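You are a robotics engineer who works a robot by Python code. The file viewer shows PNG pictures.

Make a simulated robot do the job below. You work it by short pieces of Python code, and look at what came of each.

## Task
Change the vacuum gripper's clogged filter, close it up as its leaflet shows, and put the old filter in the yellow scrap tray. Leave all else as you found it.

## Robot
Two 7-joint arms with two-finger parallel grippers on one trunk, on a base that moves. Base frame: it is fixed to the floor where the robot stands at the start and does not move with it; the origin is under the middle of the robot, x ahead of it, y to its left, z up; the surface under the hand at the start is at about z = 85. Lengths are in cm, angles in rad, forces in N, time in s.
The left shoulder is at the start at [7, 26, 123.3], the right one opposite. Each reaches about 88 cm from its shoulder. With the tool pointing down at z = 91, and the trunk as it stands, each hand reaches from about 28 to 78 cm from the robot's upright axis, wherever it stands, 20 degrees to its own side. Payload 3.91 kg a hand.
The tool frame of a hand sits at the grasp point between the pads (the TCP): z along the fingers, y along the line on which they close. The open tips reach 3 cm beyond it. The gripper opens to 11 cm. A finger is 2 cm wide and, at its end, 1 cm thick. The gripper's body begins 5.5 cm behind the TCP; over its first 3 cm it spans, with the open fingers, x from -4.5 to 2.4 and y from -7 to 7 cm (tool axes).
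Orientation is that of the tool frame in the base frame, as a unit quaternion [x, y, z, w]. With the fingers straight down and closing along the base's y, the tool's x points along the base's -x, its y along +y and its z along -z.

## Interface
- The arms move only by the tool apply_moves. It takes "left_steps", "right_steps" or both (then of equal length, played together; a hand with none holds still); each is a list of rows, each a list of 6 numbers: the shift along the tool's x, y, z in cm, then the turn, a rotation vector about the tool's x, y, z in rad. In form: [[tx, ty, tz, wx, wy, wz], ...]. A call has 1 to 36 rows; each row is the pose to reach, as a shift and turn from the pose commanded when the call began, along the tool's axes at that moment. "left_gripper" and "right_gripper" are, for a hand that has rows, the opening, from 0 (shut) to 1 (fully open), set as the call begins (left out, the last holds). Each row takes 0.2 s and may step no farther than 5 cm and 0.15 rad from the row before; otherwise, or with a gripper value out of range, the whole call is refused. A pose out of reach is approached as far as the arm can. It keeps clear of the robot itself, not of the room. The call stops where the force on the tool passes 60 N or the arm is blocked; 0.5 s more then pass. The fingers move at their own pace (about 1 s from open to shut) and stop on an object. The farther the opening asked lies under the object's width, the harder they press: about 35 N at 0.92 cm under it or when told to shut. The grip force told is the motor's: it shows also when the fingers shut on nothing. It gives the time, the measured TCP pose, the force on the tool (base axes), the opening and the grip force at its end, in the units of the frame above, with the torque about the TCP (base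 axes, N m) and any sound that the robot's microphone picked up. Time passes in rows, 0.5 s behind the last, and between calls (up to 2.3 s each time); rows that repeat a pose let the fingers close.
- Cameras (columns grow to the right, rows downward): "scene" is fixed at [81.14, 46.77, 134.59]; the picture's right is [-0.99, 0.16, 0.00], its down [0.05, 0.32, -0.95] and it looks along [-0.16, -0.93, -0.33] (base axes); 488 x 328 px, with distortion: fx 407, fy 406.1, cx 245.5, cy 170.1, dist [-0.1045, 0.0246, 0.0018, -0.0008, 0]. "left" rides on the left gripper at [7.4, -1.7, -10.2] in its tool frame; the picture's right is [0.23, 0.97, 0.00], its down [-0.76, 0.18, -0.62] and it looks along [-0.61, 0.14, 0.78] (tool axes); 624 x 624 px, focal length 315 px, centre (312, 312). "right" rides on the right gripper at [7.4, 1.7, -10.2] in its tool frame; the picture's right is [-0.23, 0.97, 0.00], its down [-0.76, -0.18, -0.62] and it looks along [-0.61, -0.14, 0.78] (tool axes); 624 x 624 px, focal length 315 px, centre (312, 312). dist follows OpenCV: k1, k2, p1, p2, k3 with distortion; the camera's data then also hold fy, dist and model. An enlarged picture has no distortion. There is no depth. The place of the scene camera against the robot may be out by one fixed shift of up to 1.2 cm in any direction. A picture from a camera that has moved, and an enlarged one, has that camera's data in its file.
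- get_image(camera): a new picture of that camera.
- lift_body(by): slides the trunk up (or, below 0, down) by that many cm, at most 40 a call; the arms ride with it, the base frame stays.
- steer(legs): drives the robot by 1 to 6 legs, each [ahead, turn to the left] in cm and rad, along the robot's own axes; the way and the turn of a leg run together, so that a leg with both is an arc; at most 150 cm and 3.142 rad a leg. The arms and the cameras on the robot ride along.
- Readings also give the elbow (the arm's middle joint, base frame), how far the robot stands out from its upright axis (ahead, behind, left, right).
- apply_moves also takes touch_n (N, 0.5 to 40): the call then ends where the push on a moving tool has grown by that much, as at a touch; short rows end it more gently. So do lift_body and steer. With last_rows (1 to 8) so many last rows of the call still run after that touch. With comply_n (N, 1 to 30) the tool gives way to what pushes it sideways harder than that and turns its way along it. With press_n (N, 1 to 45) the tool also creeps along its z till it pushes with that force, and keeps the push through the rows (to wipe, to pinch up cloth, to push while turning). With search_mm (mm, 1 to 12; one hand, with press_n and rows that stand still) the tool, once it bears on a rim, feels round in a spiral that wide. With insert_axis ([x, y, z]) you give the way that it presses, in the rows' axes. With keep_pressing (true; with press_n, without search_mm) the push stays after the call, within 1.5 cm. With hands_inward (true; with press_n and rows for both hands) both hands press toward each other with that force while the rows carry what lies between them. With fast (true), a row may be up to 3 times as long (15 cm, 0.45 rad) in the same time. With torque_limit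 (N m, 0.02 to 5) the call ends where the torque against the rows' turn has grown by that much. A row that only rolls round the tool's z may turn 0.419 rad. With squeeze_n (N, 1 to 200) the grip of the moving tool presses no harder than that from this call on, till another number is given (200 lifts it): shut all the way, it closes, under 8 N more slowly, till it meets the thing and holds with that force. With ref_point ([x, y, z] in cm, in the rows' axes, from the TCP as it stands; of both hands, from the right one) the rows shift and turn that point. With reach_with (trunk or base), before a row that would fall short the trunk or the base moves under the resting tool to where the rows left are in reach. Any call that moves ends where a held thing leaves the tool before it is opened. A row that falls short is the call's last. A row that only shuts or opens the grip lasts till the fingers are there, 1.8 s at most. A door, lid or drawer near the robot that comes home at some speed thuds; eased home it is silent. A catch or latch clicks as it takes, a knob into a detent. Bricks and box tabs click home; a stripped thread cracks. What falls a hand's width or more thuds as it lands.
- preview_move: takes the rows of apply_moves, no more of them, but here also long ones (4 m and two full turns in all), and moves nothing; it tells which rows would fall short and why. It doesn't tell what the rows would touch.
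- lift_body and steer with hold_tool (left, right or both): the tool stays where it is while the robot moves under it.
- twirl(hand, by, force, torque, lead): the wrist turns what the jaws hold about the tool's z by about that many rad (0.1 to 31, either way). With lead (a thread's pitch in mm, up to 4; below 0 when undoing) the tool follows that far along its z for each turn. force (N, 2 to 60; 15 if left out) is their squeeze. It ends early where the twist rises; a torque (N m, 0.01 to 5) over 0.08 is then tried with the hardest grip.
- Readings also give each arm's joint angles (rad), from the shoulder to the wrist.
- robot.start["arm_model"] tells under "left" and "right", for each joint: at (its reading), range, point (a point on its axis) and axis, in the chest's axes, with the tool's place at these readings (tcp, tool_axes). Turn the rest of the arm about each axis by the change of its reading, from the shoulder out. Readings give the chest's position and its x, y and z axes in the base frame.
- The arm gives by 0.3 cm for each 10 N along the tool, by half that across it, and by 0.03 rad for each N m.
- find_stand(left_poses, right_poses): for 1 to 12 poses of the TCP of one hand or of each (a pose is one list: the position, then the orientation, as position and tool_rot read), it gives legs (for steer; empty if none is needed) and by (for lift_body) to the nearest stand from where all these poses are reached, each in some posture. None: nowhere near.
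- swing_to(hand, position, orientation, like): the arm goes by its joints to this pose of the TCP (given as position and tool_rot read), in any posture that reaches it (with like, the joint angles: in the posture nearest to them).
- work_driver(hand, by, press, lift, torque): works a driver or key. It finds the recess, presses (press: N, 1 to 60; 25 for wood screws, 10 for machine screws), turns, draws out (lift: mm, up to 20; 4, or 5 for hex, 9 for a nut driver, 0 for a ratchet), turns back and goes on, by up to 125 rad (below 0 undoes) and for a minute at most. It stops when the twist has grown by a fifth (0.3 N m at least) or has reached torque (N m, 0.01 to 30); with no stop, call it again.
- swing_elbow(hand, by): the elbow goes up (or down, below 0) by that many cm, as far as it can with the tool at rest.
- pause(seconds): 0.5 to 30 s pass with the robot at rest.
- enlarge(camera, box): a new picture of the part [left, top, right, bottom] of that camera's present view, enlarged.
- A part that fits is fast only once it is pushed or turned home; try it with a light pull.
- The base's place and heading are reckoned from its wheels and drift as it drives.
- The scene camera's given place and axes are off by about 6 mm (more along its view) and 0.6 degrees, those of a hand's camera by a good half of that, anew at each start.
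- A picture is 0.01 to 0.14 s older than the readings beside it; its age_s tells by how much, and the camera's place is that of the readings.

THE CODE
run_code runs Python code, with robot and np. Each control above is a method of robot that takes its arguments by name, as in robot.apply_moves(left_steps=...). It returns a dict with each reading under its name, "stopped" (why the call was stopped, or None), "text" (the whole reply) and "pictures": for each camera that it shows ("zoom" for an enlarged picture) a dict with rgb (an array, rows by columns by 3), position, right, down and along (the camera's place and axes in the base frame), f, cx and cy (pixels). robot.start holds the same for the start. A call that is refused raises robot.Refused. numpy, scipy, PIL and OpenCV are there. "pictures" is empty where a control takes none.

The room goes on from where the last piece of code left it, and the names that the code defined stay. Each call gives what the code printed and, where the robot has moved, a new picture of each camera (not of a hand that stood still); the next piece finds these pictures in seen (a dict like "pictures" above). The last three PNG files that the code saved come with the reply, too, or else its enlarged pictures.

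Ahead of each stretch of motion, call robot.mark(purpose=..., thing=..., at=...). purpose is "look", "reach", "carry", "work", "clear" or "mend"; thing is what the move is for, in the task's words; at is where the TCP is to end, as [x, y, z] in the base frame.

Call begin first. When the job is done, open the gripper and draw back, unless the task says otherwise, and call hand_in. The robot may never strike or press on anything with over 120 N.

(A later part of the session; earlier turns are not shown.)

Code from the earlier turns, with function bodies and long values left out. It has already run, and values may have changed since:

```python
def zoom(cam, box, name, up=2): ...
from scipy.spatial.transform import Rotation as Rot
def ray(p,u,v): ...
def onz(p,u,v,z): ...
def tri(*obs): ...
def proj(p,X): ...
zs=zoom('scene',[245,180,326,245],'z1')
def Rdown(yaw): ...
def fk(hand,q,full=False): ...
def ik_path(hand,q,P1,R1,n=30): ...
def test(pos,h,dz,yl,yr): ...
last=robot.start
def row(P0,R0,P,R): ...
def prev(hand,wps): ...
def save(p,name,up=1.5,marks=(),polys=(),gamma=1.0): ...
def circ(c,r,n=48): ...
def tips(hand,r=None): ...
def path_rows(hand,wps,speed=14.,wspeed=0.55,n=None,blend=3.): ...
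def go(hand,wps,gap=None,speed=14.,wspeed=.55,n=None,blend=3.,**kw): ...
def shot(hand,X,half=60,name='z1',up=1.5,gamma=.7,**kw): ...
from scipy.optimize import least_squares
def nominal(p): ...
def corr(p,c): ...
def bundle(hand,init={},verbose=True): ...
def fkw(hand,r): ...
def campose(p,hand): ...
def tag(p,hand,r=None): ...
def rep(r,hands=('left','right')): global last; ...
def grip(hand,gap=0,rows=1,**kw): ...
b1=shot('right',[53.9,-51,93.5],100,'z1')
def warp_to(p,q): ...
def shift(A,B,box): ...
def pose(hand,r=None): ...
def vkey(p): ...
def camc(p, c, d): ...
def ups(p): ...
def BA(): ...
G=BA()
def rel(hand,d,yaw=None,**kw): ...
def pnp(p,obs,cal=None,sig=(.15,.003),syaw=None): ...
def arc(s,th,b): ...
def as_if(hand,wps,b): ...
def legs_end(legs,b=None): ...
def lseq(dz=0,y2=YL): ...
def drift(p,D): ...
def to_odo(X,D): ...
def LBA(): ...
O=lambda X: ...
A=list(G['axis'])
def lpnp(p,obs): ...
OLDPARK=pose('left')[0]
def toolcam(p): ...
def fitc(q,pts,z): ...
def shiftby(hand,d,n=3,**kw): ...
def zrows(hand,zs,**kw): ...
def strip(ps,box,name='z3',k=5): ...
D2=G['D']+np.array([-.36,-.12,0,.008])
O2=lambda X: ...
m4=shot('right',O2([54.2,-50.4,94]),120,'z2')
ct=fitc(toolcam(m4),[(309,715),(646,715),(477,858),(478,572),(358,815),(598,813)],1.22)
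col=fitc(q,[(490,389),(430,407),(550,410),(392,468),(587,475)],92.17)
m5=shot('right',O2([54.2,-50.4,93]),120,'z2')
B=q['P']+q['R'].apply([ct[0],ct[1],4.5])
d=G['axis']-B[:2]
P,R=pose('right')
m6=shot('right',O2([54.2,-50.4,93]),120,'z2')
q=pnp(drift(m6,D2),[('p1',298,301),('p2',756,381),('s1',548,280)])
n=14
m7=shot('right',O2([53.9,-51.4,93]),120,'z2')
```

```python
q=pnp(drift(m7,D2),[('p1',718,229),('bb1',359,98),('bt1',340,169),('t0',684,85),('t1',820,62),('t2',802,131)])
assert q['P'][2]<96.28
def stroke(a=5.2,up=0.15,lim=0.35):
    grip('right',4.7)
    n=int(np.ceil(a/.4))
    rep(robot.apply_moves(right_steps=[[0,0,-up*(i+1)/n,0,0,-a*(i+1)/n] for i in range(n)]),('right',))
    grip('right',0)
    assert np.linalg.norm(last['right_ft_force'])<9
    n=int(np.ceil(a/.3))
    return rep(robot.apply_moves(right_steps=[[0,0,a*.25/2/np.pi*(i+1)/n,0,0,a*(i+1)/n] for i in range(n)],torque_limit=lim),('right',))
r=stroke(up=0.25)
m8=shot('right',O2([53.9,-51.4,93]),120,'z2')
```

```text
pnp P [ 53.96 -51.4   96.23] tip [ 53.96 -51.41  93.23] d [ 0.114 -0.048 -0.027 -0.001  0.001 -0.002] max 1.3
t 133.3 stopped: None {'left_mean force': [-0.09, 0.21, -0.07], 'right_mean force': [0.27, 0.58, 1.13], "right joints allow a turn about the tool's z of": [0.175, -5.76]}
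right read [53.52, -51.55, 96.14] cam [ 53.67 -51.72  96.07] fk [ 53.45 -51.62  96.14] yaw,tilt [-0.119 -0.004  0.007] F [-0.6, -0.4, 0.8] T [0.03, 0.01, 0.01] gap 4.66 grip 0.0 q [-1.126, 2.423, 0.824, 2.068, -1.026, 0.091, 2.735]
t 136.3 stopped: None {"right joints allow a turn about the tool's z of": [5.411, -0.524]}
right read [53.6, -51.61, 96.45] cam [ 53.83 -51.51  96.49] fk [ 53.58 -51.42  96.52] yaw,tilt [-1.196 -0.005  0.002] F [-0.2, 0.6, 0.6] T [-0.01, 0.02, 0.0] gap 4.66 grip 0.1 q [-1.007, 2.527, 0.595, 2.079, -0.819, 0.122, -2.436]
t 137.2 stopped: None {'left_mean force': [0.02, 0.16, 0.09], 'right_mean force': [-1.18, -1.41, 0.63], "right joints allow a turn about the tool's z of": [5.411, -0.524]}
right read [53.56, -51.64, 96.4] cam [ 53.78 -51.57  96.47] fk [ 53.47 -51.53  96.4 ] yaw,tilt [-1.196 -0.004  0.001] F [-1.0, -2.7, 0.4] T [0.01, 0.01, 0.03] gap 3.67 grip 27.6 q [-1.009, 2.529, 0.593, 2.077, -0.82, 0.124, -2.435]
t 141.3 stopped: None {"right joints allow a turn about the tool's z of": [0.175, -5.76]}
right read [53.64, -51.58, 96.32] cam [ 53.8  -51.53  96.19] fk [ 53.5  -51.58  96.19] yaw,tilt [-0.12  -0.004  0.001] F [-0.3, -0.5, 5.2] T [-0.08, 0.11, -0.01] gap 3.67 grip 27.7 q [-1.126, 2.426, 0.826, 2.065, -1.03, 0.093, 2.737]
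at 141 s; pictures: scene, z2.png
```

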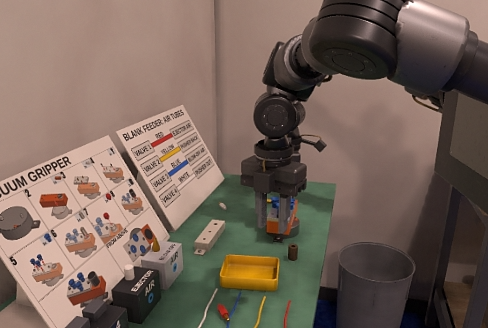

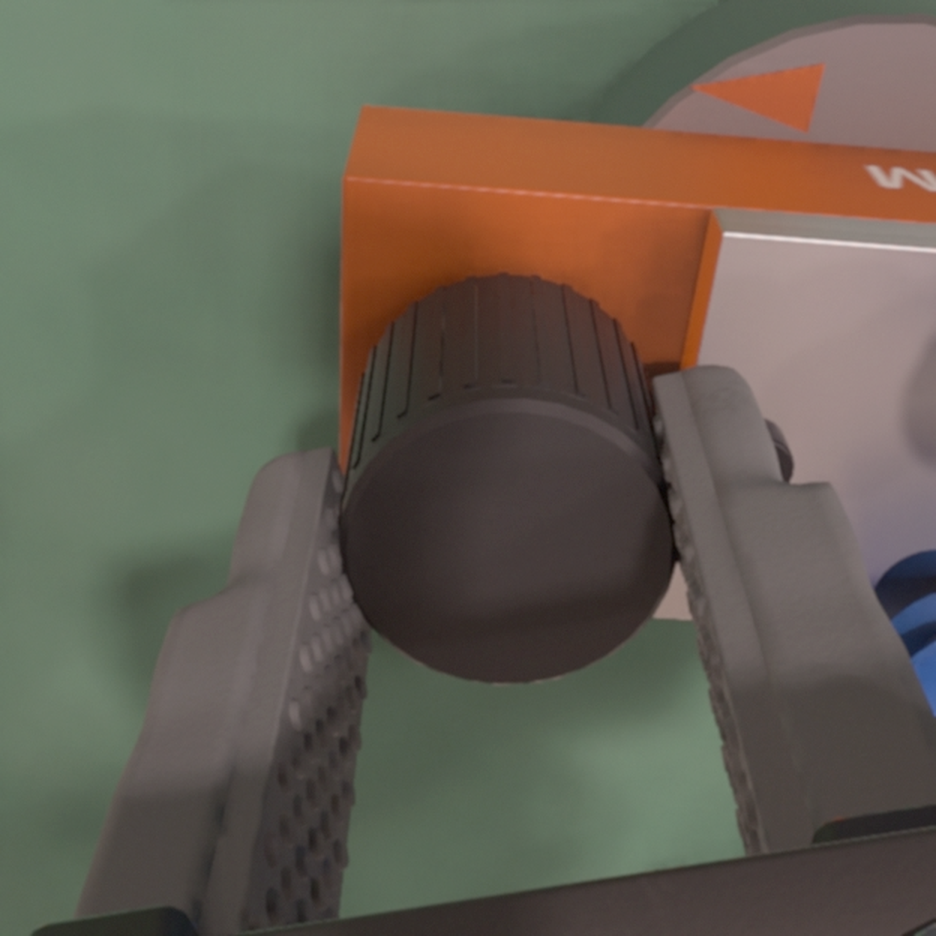

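```python
def capz(q,pts,r=1.868):
    f=lambda x:np.r_[[(np.linalg.norm(onz(q,u/1.5,v/1.5,x[0])[:2]-G['axis'])-x[1])/.02 for u,v in pts],(x[1]-r)/.05]
    return least_squares(f,[94.7,r]).x.round(3)
q7=q
q8=pnp(drift(m8,D2),[('p1',723,231),('bb1',363,104),('bt1',343,176),('t0',690,87),('t1',826,63),('t2',808,133)])
q0=pnp(b1,[('bt1',307,66),('bt2',235,533),('p1',764,193),('t1',881,3),('t2',852,83)])
print('closed',capz(q0,[(264,525),(677,520),(468,695),(474,348)]))
print('m7',capz(q7,[(333,545),(669,542),(502,686),(500,400)]))
print('m8',capz(q8,[(342,542),(673,540),(509,683),(507,398)]))
```

```text
pnp P [ 54.02 -51.4   96.16] tip [ 54.03 -51.41  93.16] d [-0.021 -0.072  0.005 -0.002  0.001 -0.006] max 1.9
pnp P [ 53.99 -51.41  95.72] tip [ 53.99 -51.4   92.72] d [-0.002 -0.005  0.046 -0.    -0.001  0.002] max 1.2
closed [94.553  1.892]
m7 [94.999  1.87 ]
m8 [94.813  1.856]
at 141 s; pictures: none, as the robot has not moved
```

```python
r=stroke(up=0.15)
if r['stopped'] is None: r=stroke(a=4.0,up=0.15)
m9=shot('right',O2([53.9,-51.4,93]),130,'z2')
```

```text
t 142.2 stopped: None {'left_mean force': [0.13, 0.15, 0.2], 'right_mean force': [0.01, -0.06, 0.48], "right joints allow a turn about the tool's z of": [0.175, -5.76]}
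right read [53.67, -51.61, 96.3] cam [ 53.82 -51.6   96.25] fk [ 53.64 -51.5   96.14] yaw,tilt [-0.123 -0.003  0.002] F [0.0, -0.7, 0.6] T [-0.01, 0.0, -0.02] gap 4.69 grip 0.1 q [-1.126, 2.426, 0.826, 2.066, -1.03, 0.091, 2.74]
t 145.3 stopped: None {"right joints allow a turn about the tool's z of": [5.411, -0.524]}
right read [53.67, -51.56, 96.37] cam [ 53.82 -51.71  96.29] fk [ 53.6  -51.45  96.2 ] yaw,tilt [-1.194 -0.006  0.004] F [-0.2, 0.6, 1.0] T [0.02, 0.02, 0.01] gap 4.69 grip 0.1 q [-1.002, 2.538, 0.574, 2.079, -0.798, 0.122, -2.436]
t 146.2 stopped: None {'left_mean force': [-0.01, -0.18, -0.53], 'right_mean force': [-0.39, 0.38, 0.31], "right joints allow a turn about the tool's z of": [5.411, -0.524]}
right read [53.59, -51.58, 96.36] cam [ 53.86 -51.61  96.29] fk [ 53.55 -51.54  96.17] yaw,tilt [-1.199 -0.006  0.003] F [-1.3, 0.1, 0.7] T [-0.01, 0.01, 0.03] gap 3.73 grip 26.6 q [-1.002, 2.536, 0.572, 2.079, -0.798, 0.12, -2.431]
t 150.2 stopped: None {"right joints allow a turn about the tool's z of": [0.175, -5.76]}
right read [53.51, -51.57, 96.17] cam [ 53.66 -51.54  96.04] fk [ 53.51 -51.49  96.03] yaw,tilt [-0.118 -0.002  0.001] F [-0.9, -0.1, 0.0] T [-0.01, 0.05, 0.01] gap 3.73 grip 25.8 q [-1.152, 2.412, 0.867, 2.065, -1.066, 0.084, 2.73]
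t 150.8 stopped: None {'left_mean force': [0.41, -0.06, -0.25], 'right_mean force': [-0.07, 0.37, -0.11], "right joints allow a turn about the tool's z of": [0.175, -5.76]}
right read [53.54, -51.6, 96.15] cam [ 53.69 -51.58  96.02] fk [ 53.6  -51.53  96.01] yaw,tilt [-0.118 -0.002  0.001] F [-1.0, 0.6, 1.0] T [-0.01, 0.0, 0.03] gap 4.72 grip 0.0 q [-1.152, 2.412, 0.867, 2.063, -1.065, 0.084, 2.73]
t 153.2 stopped: None {"right joints allow a turn about the tool's z of": [4.189, -1.745]}
right read [53.62, -51.51, 96.2] cam [ 53.72 -51.66  96.15] fk [ 53.63 -51.47  96.09] yaw,tilt [-2.396 -0.008  0.003] F [-0.2, 0.6, 0.7] T [0.0, 0.01, 0.01] gap 4.72 grip 0.1 q [-1.031, 2.505, 0.634, 2.077, -0.855, 0.108, -1.244]
t 154.2 stopped: None {'left_mean force': [-0.36, 0.34, 0.01], 'right_mean force': [0.44, 0.64, -0.14], "right joints allow a turn about the tool's z of": [4.189, -1.745]}
right read [53.64, -51.48, 96.13] cam [ 53.77 -51.62  96.16] fk [ 53.63 -51.34  96.1 ] yaw,tilt [-2.396 -0.009  0.004] F [0.2, 0.5, 1.6] T [0.03, 0.01, 0.02] gap 3.71 grip 27.2 q [-1.031, 2.505, 0.635, 2.079, -0.853, 0.108, -1.243]
t 157.8 stopped: stopped in row 14 (right hand): the torque grew by the amount asked; the commanded pose is now the measured one {"right joints allow a turn about the tool's z of": [0.175, -5.76], 'stopped in row 14 (right hand)': 'the torque grew by the amount asked; the commanded pose is now the measured one'}
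right read [53.77, -51.66, 96.08] cam [ 53.86 -51.5   96.15] fk [ 53.67 -51.42  96.18] yaw,tilt [-0.093 -0.005 -0.006] F [1.9, -2.2, 0.3] T [-0.06, -0.03, -0.07] gap 3.68 grip 26.8 q [-1.157, 2.417, 0.874, 2.065, -1.072, 0.077, 2.71]
at 158 s; pictures: scene, z2.png
```

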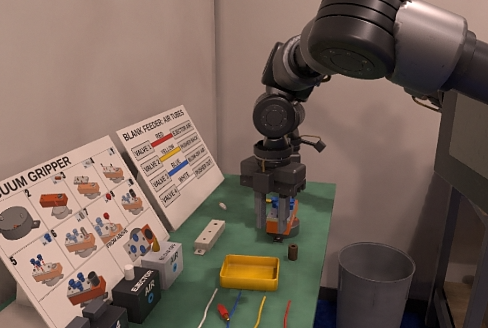

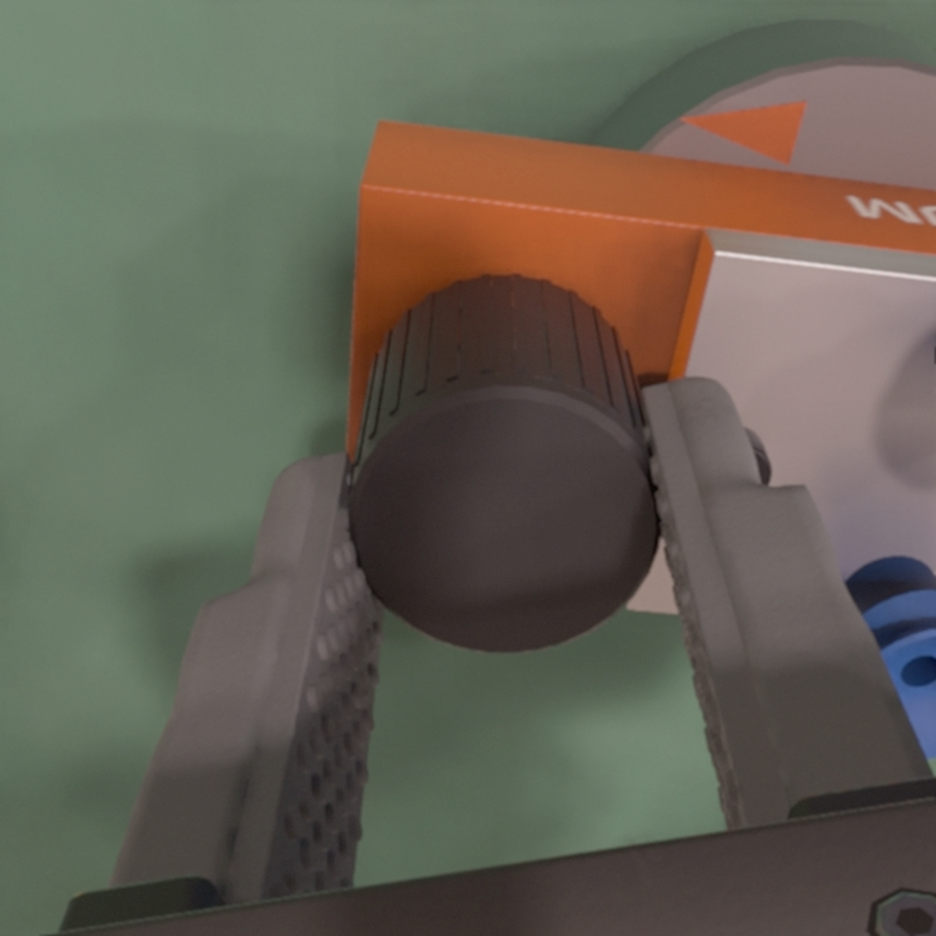

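```python
q9=pnp(drift(m9,D2),[('p1',714,251),('bb1',379,120),('bt1',361,184),('t0',680,118),('t1',808,100),('t2',790,165)])
print('m9',capz(q9,[(352,520),(657,517),(505,652),(504,386)]))
r=rep(robot.apply_moves(right_steps=[[0,0,0,0,0,0.015*(i+1)] for i in range(10)],torque_limit=0.55),('right',))
```

```text
pnp P [ 54.16 -51.39  96.15] tip [ 54.17 -51.4   93.15] d [ 0.062 -0.089  0.039  0.001  0.001  0.001] max 1.6
m9 [94.578  1.866]
t 159.0 stopped: stopped in row 4 (right hand): the torque grew by the amount asked; the commanded pose is now the measured one {"right joints allow a turn about the tool's z of": [0.175, -5.76], 'stopped in row 4 (right hand)': 'the torque grew by the amount asked; the commanded pose is now the measured one'}
right read [53.76, -51.67, 96.07] cam [ 53.94 -51.48  96.09] fk [ 53.74 -51.51  96.21] yaw,tilt [-0.113 -0.004 -0.005] F [-0.8, -1.6, 0.5] T [-0.03, 0.02, 0.07] gap 3.68 grip 26.4 q [-1.157, 2.419, 0.873, 2.061, -1.07, 0.079, 2.731]
at 159 s; pictures: scene
```

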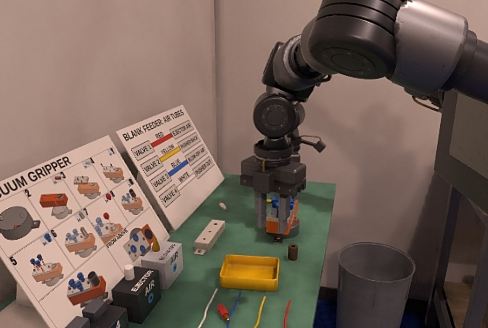

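```python
robot.mark(purpose='clear',thing='filter cap',at=[45,-59,107])
grip('right',5.0)
Pr=pose('right')[0]
of=O2(OLDPARK+G['D'][:3]+[-.15,0,0]);print(of)
rr=path_rows('right',[(Pr+[0,0,5],-0.11),([45,-59,107],-0.11)],n=11)
ll=path_rows('left',[(of+[0.5,1,6],0.8),(of+[0,0,2.6],0.8)],n=11)
pv=robot.preview_move(right_steps=rr,left_steps=ll)['text'];print(pv)
assert 'every' in pv
robot.mark(purpose='reach',thing='old filter',at=list(of))
rep(robot.apply_moves(right_steps=rr,left_steps=ll,left_gripper=3.8/11))
n1=shot('left',of+[0,0,-2],110,'z1',gamma=.6)
n2=shot('right',O2([55,-47,91]),100,'z2')
```

```text
t 159.8 stopped: None {'left_mean force': [-0.02, 0.37, -0.12], 'right_mean force': [-0.01, -0.68, -0.27], "right joints allow a turn about the tool's z of": [0.175, -5.76]}
right read [53.74, -51.63, 96.05] cam [ 53.92 -51.44  96.07] fk [ 53.72 -51.45  96.22] yaw,tilt [-0.112 -0.004 -0.004] F [-0.6, 0.1, 1.3] T [-0.01, 0.02, -0.03] gap 5.08 grip 0.1 q [-1.157, 2.419, 0.873, 2.063, -1.07, 0.077, 2.731]
[ 57.31722178 -32.78641551  90.64395857]
every row is in reach
t 162.5 stopped: None {"left joints allow a turn about the tool's z of": [1.047, -5.061], "right joints allow a turn about the tool's z of": [0.349, -5.585]}
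left read [57.06, -32.82, 93.15] cam [ 57.28 -32.77  93.15] fk [ 57.22 -32.66  93.23] yaw,tilt [ 0.803  0.002 -0.002] F [1.3, -0.4, -0.8] T [-0.06, 0.03, -0.01] gap 3.79 grip 0.2 q [1.751, -0.377, -2.009, 1.307, -1.117, 0.293, -1.991]
right read [44.75, -58.84, 107.13] cam [ 44.95 -58.86 107.17] fk [ 44.77 -58.89 107.18] yaw,tilt [-0.108 -0.002 -0.003] F [0.7, 0.5, 0.6] T [-0.02, 0.01, -0.02] gap 5.08 grip 0.1 q [-0.644, 2.145, 0.677, 2.267, -1.237, 0.305, 2.581]
at 162 s; pictures: scene, right, left, z1.png, z2.png
```

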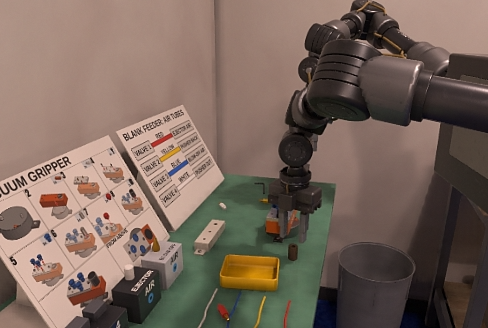

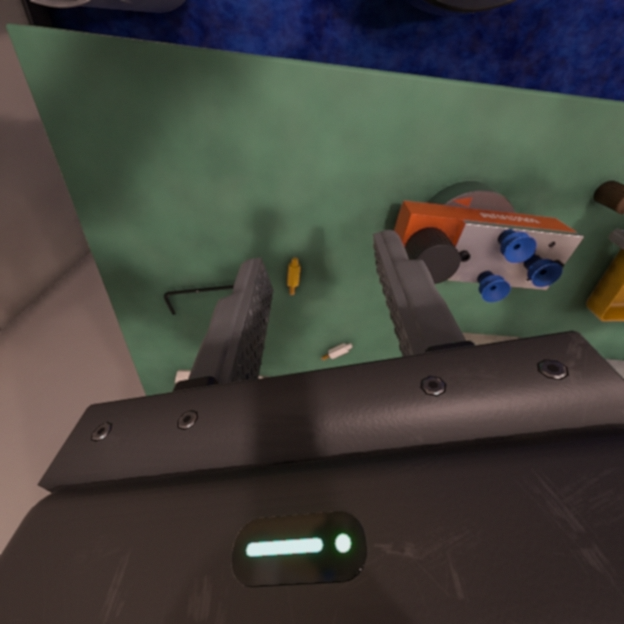

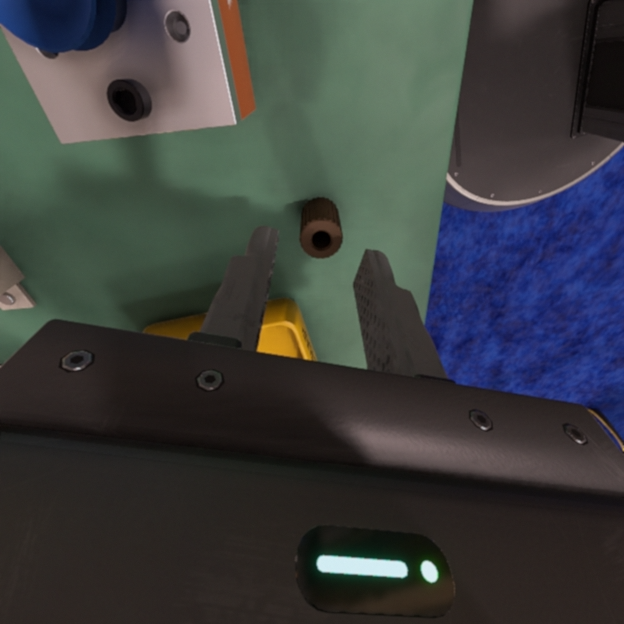

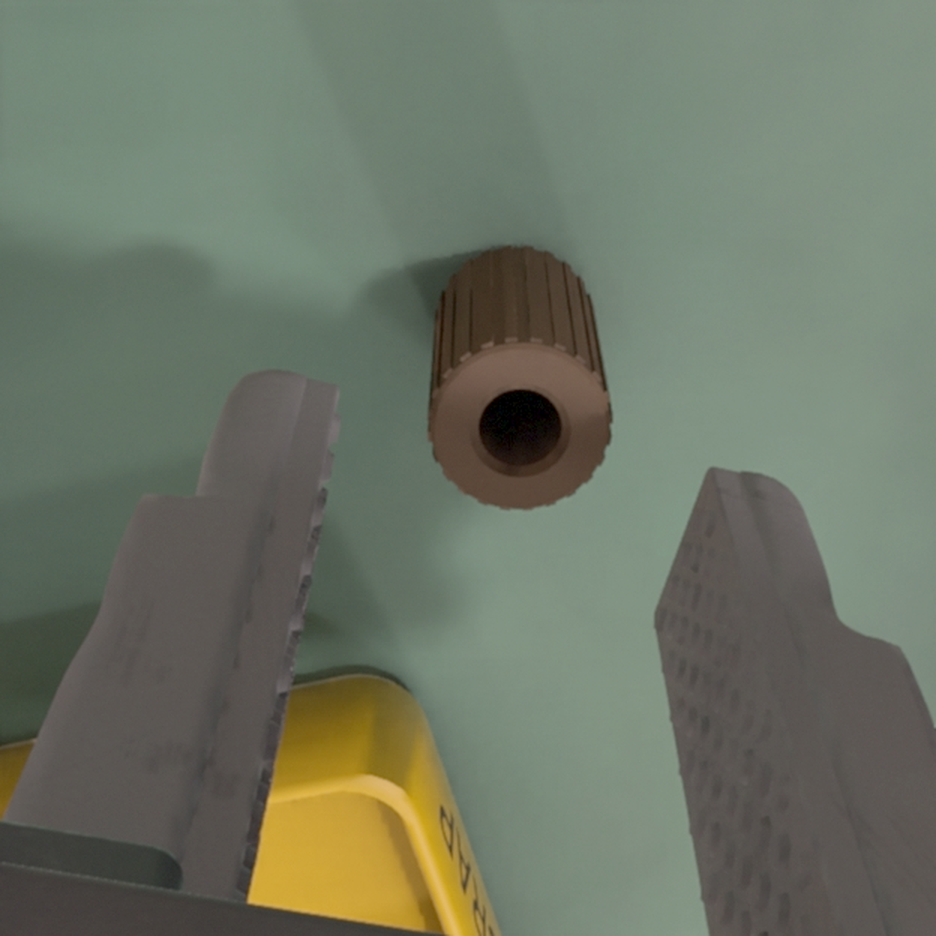

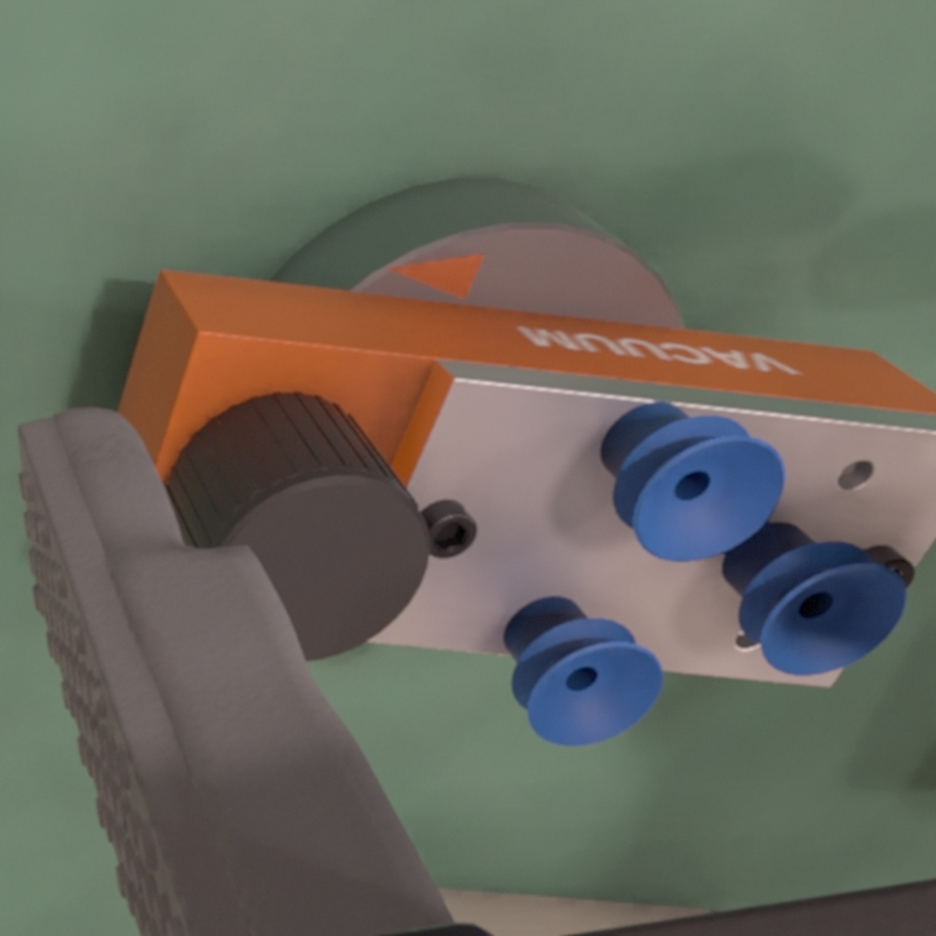

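```python
P,R=pose('left');zt=P[2]-88.35
c=fitc(toolcam(n1),[(518,338),(520,510),(428,425),(612,424),(455,484),(585,482)],zt);print(c)
Cw=P+R.apply([c[0],c[1],zt])
scf=corr({**seen['scene'],'P':seen['scene']['position'],'R':Rot.identity()},G['scene'])
tc=O2(np.mean([onz(scf,*uv,87.8) for uv in [(225,255),(279,258),(278,281),(219,277)]],0));print(tc)
wp=[([Cw[0],Cw[1],90.55],0.8)]
pv=robot.preview_move(left_steps=path_rows('left',wp,n=4))['text'];print(pv);assert 'every' in pv
go('left',wp,n=4)
grip('left',0,squeeze_n=20)
assert 1.8<last['left_finger_gap']<2.3
robot.mark(purpose='carry',thing='old filter',at=[tc[0],tc[1],90.9])
P=pose('left')[0]
go('left',[(P+[0,0,6],0.8),([tc[0],tc[1],96.5],0.8),([tc[0],tc[1],91.8],0.8)],blend=2.5)
go('left',[([tc[0],tc[1],90.2],0.8)],n=8,touch_n=2.0)
ns=shot('scene',[68,-25.7,88],60,'z3',up=2)
```

```text
[0.113 0.161 1.083]
[ 68.4170765  -26.72889755  87.83169957]
every row is in reach
t 163.6 stopped: None {"left joints allow a turn about the tool's z of": [1.047, -5.061]}
left read [57.01, -32.78, 90.36] cam [ 57.11 -32.84  90.37] fk [ 57.03 -32.76  90.56] yaw,tilt [ 0.802  0.002 -0.002] F [-0.4, -0.4, 0.0] T [0.0, -0.03, -0.01] gap 3.79 grip 0.1 q [1.698, -0.394, -2.047, 1.276, -1.093, 0.264, -2.002]
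t 165.5 stopped: None {'left_mean force': [0.17, 0.03, 0.31], 'right_mean force': [0.0, -0.03, 0.19], "left joints allow a turn about the tool's z of": [1.047, -5.061]}
left read [56.84, -32.77, 90.55] cam [ 57.09 -32.79  90.43] fk [ 56.92 -32.58  90.48] yaw,tilt [ 0.795 -0.005 -0.   ] F [0.1, -0.7, -0.1] T [0.02, 0.02, -0.01] gap 1.98 grip 21.1 q [1.702, -0.396, -2.049, 1.283, -1.094, 0.257, -2.0]
t 168.2 stopped: None {"left joints allow a turn about the tool's z of": [1.047, -5.585]}
left read [68.61, -27.0, 91.94] cam [ 68.67 -27.    91.81] fk [ 68.48 -26.8   91.85] yaw,tilt [0.805 0.    0.001] F [0.2, -0.1, -0.3] T [0.01, 0.01, -0.02] gap 1.98 grip 20.1 q [1.726, -0.255, -2.159, 1.117, -1.056, 0.403, -2.272]
t 170.0 stopped: stopped in row 6 (left hand): the force on the tool changed by as much as was asked; the commanded pose now lies on the row's line, as far along as the tool got {"left joints allow a turn about the tool's z of": [1.047, -5.585], 'stopped in row 6 (left hand)': "the force on the tool changed by as much as was asked; the commanded pose now lies on the row's line, as far along as the tool got"}
left read [68.57, -26.76, 91.01] cam [ 68.59 -26.77  90.8 ] fk [ 68.49 -26.61  90.87] yaw,tilt [0.798 0.003 0.003] F [0.9, 0.8, 0.5] T [0.0, 0.04, 0.01] gap 1.98 grip 20.8 q [1.709, -0.253, -2.169, 1.115, -1.044, 0.391, -2.279]
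at 170 s; pictures: scene, left, z3.png
```

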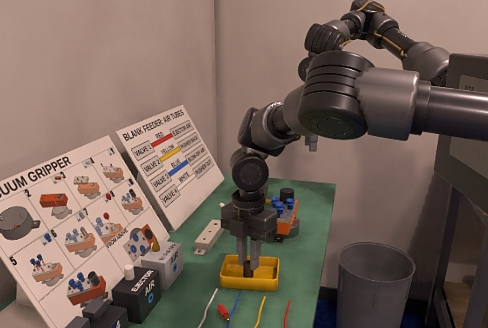

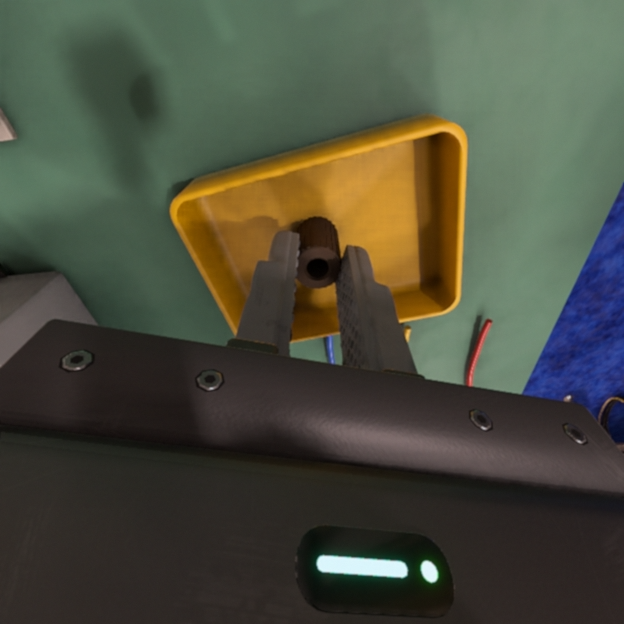

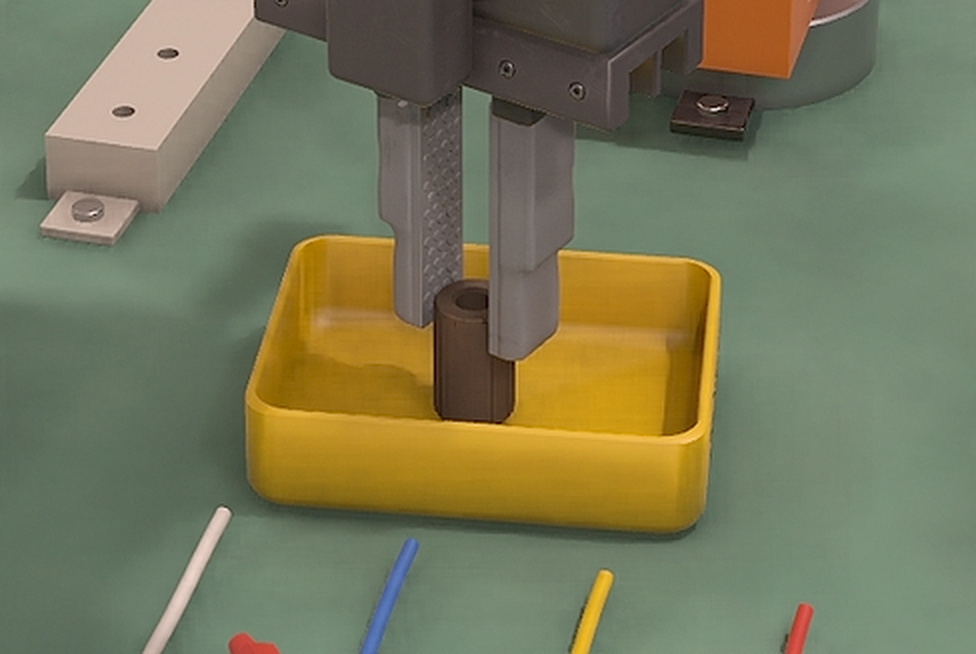

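```python
robot.mark(purpose='clear',thing='old filter',at=[60,-13,111])
grip('left',4.0)
P=pose('left')[0]
wp=[(P+[0,0,7],0.8),([60,-13,111],0.8)]
pv=robot.preview_move(left_steps=path_rows('left',wp))['text'];print(pv)
if 'every' not in pv: wp[1]=([63,-17,108],0.8)
ll=path_rows('left',wp)
rep(robot.apply_moves(left_steps=ll,left_gripper=.6,right_steps=[[0]*6]*len(ll),right_gripper=.6))
fs=zoom('scene',[245,180,326,245],'z1')
fw=zoom('scene',[170,165,350,328],'z2')
for nme,box in (('cap',(208,32,292,70)),('body front',(140,175,275,280)),('cups',(165,80,240,170)),('key',(80,8,145,75))):
    try: print(nme,shift(zs['rgb'],fs['rgb'],box))
    except Exception as e: print(nme,'n/a')
strip([zs,fs],(130,20,330,320),k=3)
```

```text
t 170.8 stopped: None {'left_mean force': [0.08, 0.12, 0.14], 'right_mean force': [0.12, -0.09, -0.28], "left joints allow a turn about the tool's z of": [1.047, -5.585]}
left read [68.56, -26.65, 90.85] cam [ 68.64 -26.71  90.78] fk [ 68.46 -26.51  90.84] yaw,tilt [0.798 0.003 0.002] F [0.0, 0.2, 0.2] T [-0.01, -0.02, -0.01] gap 3.99 grip 0.2 q [1.709, -0.251, -2.169, 1.119, -1.044, 0.389, -2.278]
every row is in reach
t 173.7 stopped: None {"left joints allow a turn about the tool's z of": [1.047, -4.887], "right joints allow a turn about the tool's z of": [0.349, -5.585]}
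left read [59.79, -13.01, 110.98] cam [ 59.92 -13.01 110.91] fk [ 59.72 -12.87 110.85] yaw,tilt [ 0.797 -0.001 -0.002] F [-0.7, 0.0, -0.2] T [-0.01, -0.03, 0.0] gap 6.6 grip 0.0 q [2.122, 0.202, -1.826, 1.97, -1.229, 0.443, -1.936]
right read [44.77, -58.98, 107.17] cam [ 44.97 -58.87 107.15] fk [ 44.71 -58.82 107.08] yaw,tilt [-0.109 -0.002 -0.003] F [-0.8, -0.2, 0.1] T [0.04, -0.02, 0.0] gap 6.58 grip 0.3 q [-0.644, 2.145, 0.677, 2.265, -1.237, 0.305, 2.58]
cap (array([-1.68,  0.23]), 0.698)
body front (array([-1.11,  0.1 ]), 0.969)
cups (array([-0.6 , -0.16]), 0.956)
key (array([0.23, 0.26]), 0.97)
at 174 s; pictures: scene, right, left, z1.png, z2.png, z3.png
```

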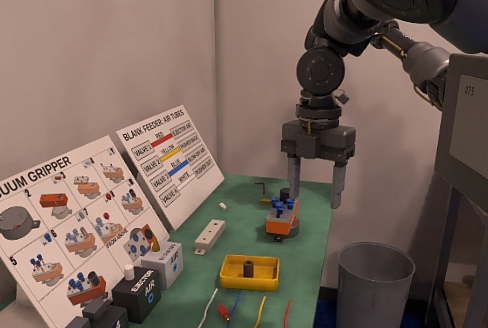

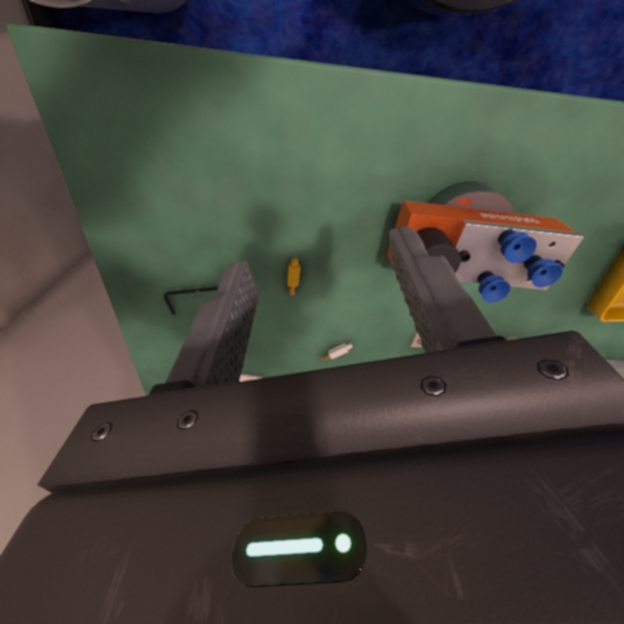

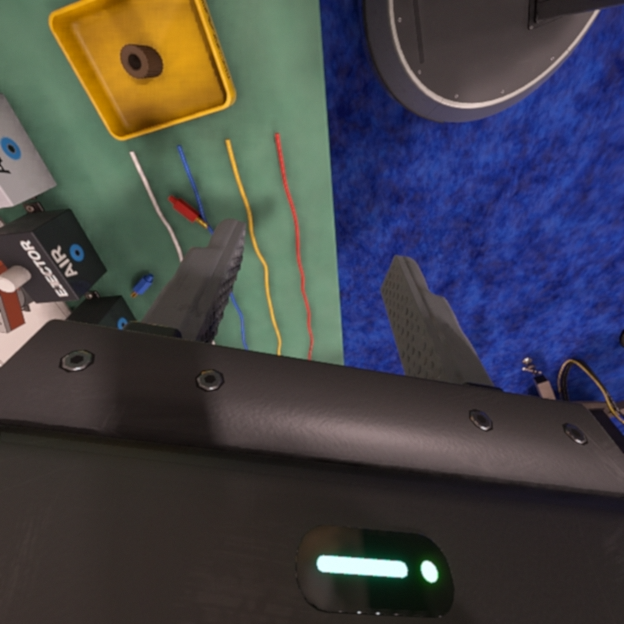

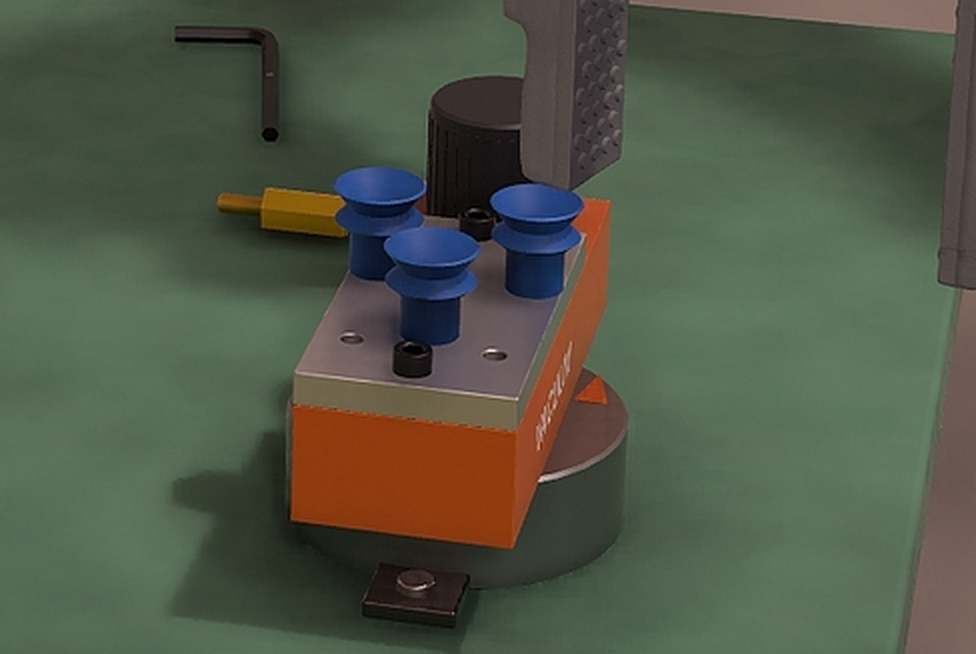

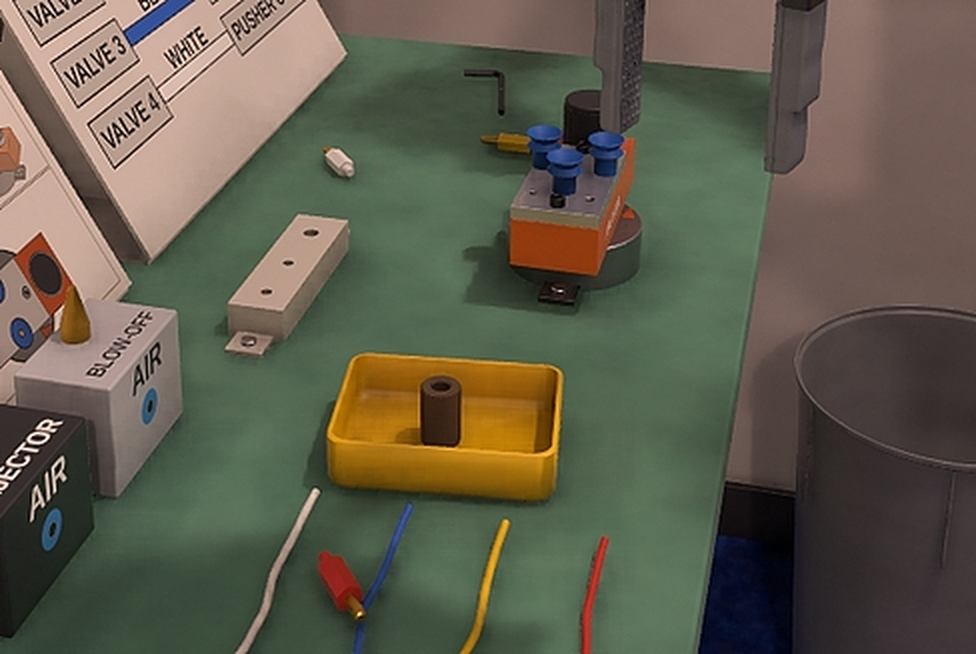

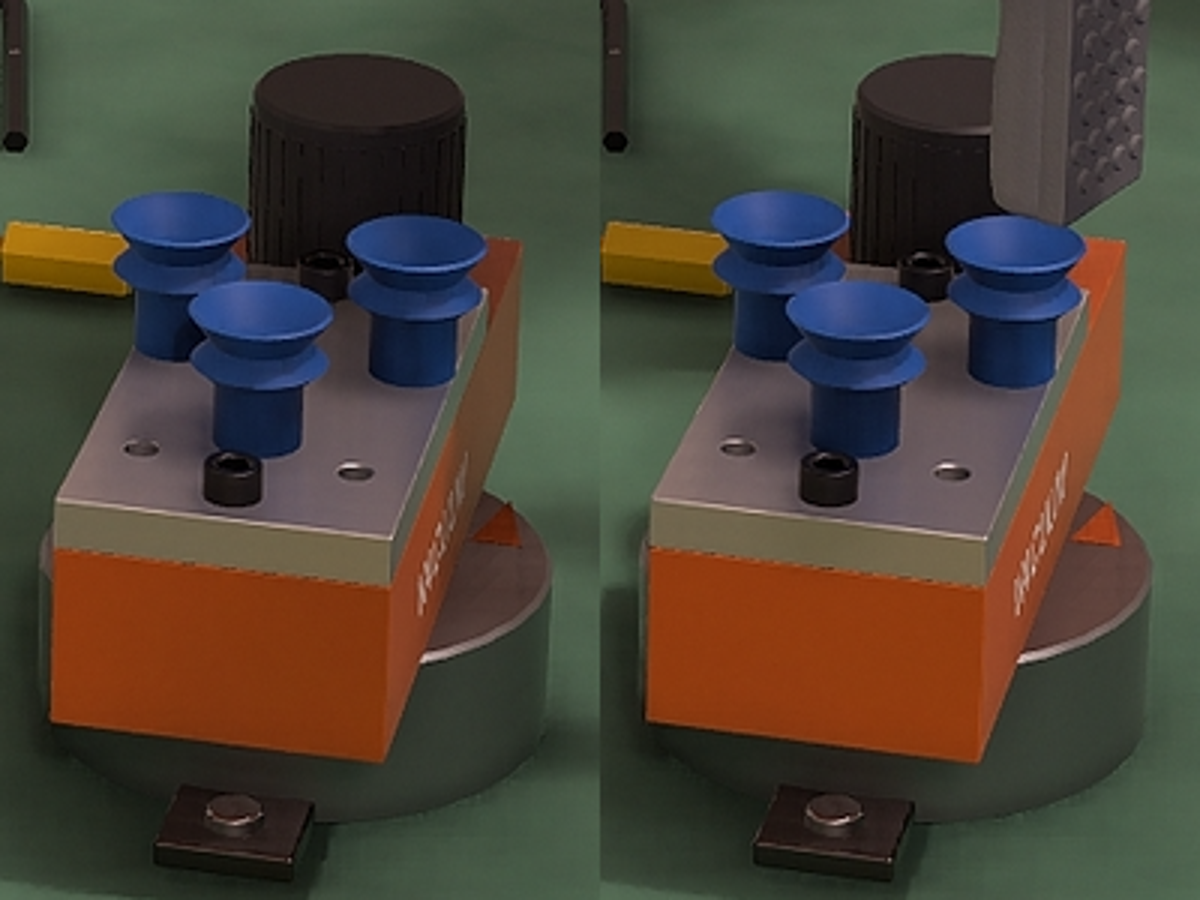

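Request:
hand_in()

```text
Handed in.
```

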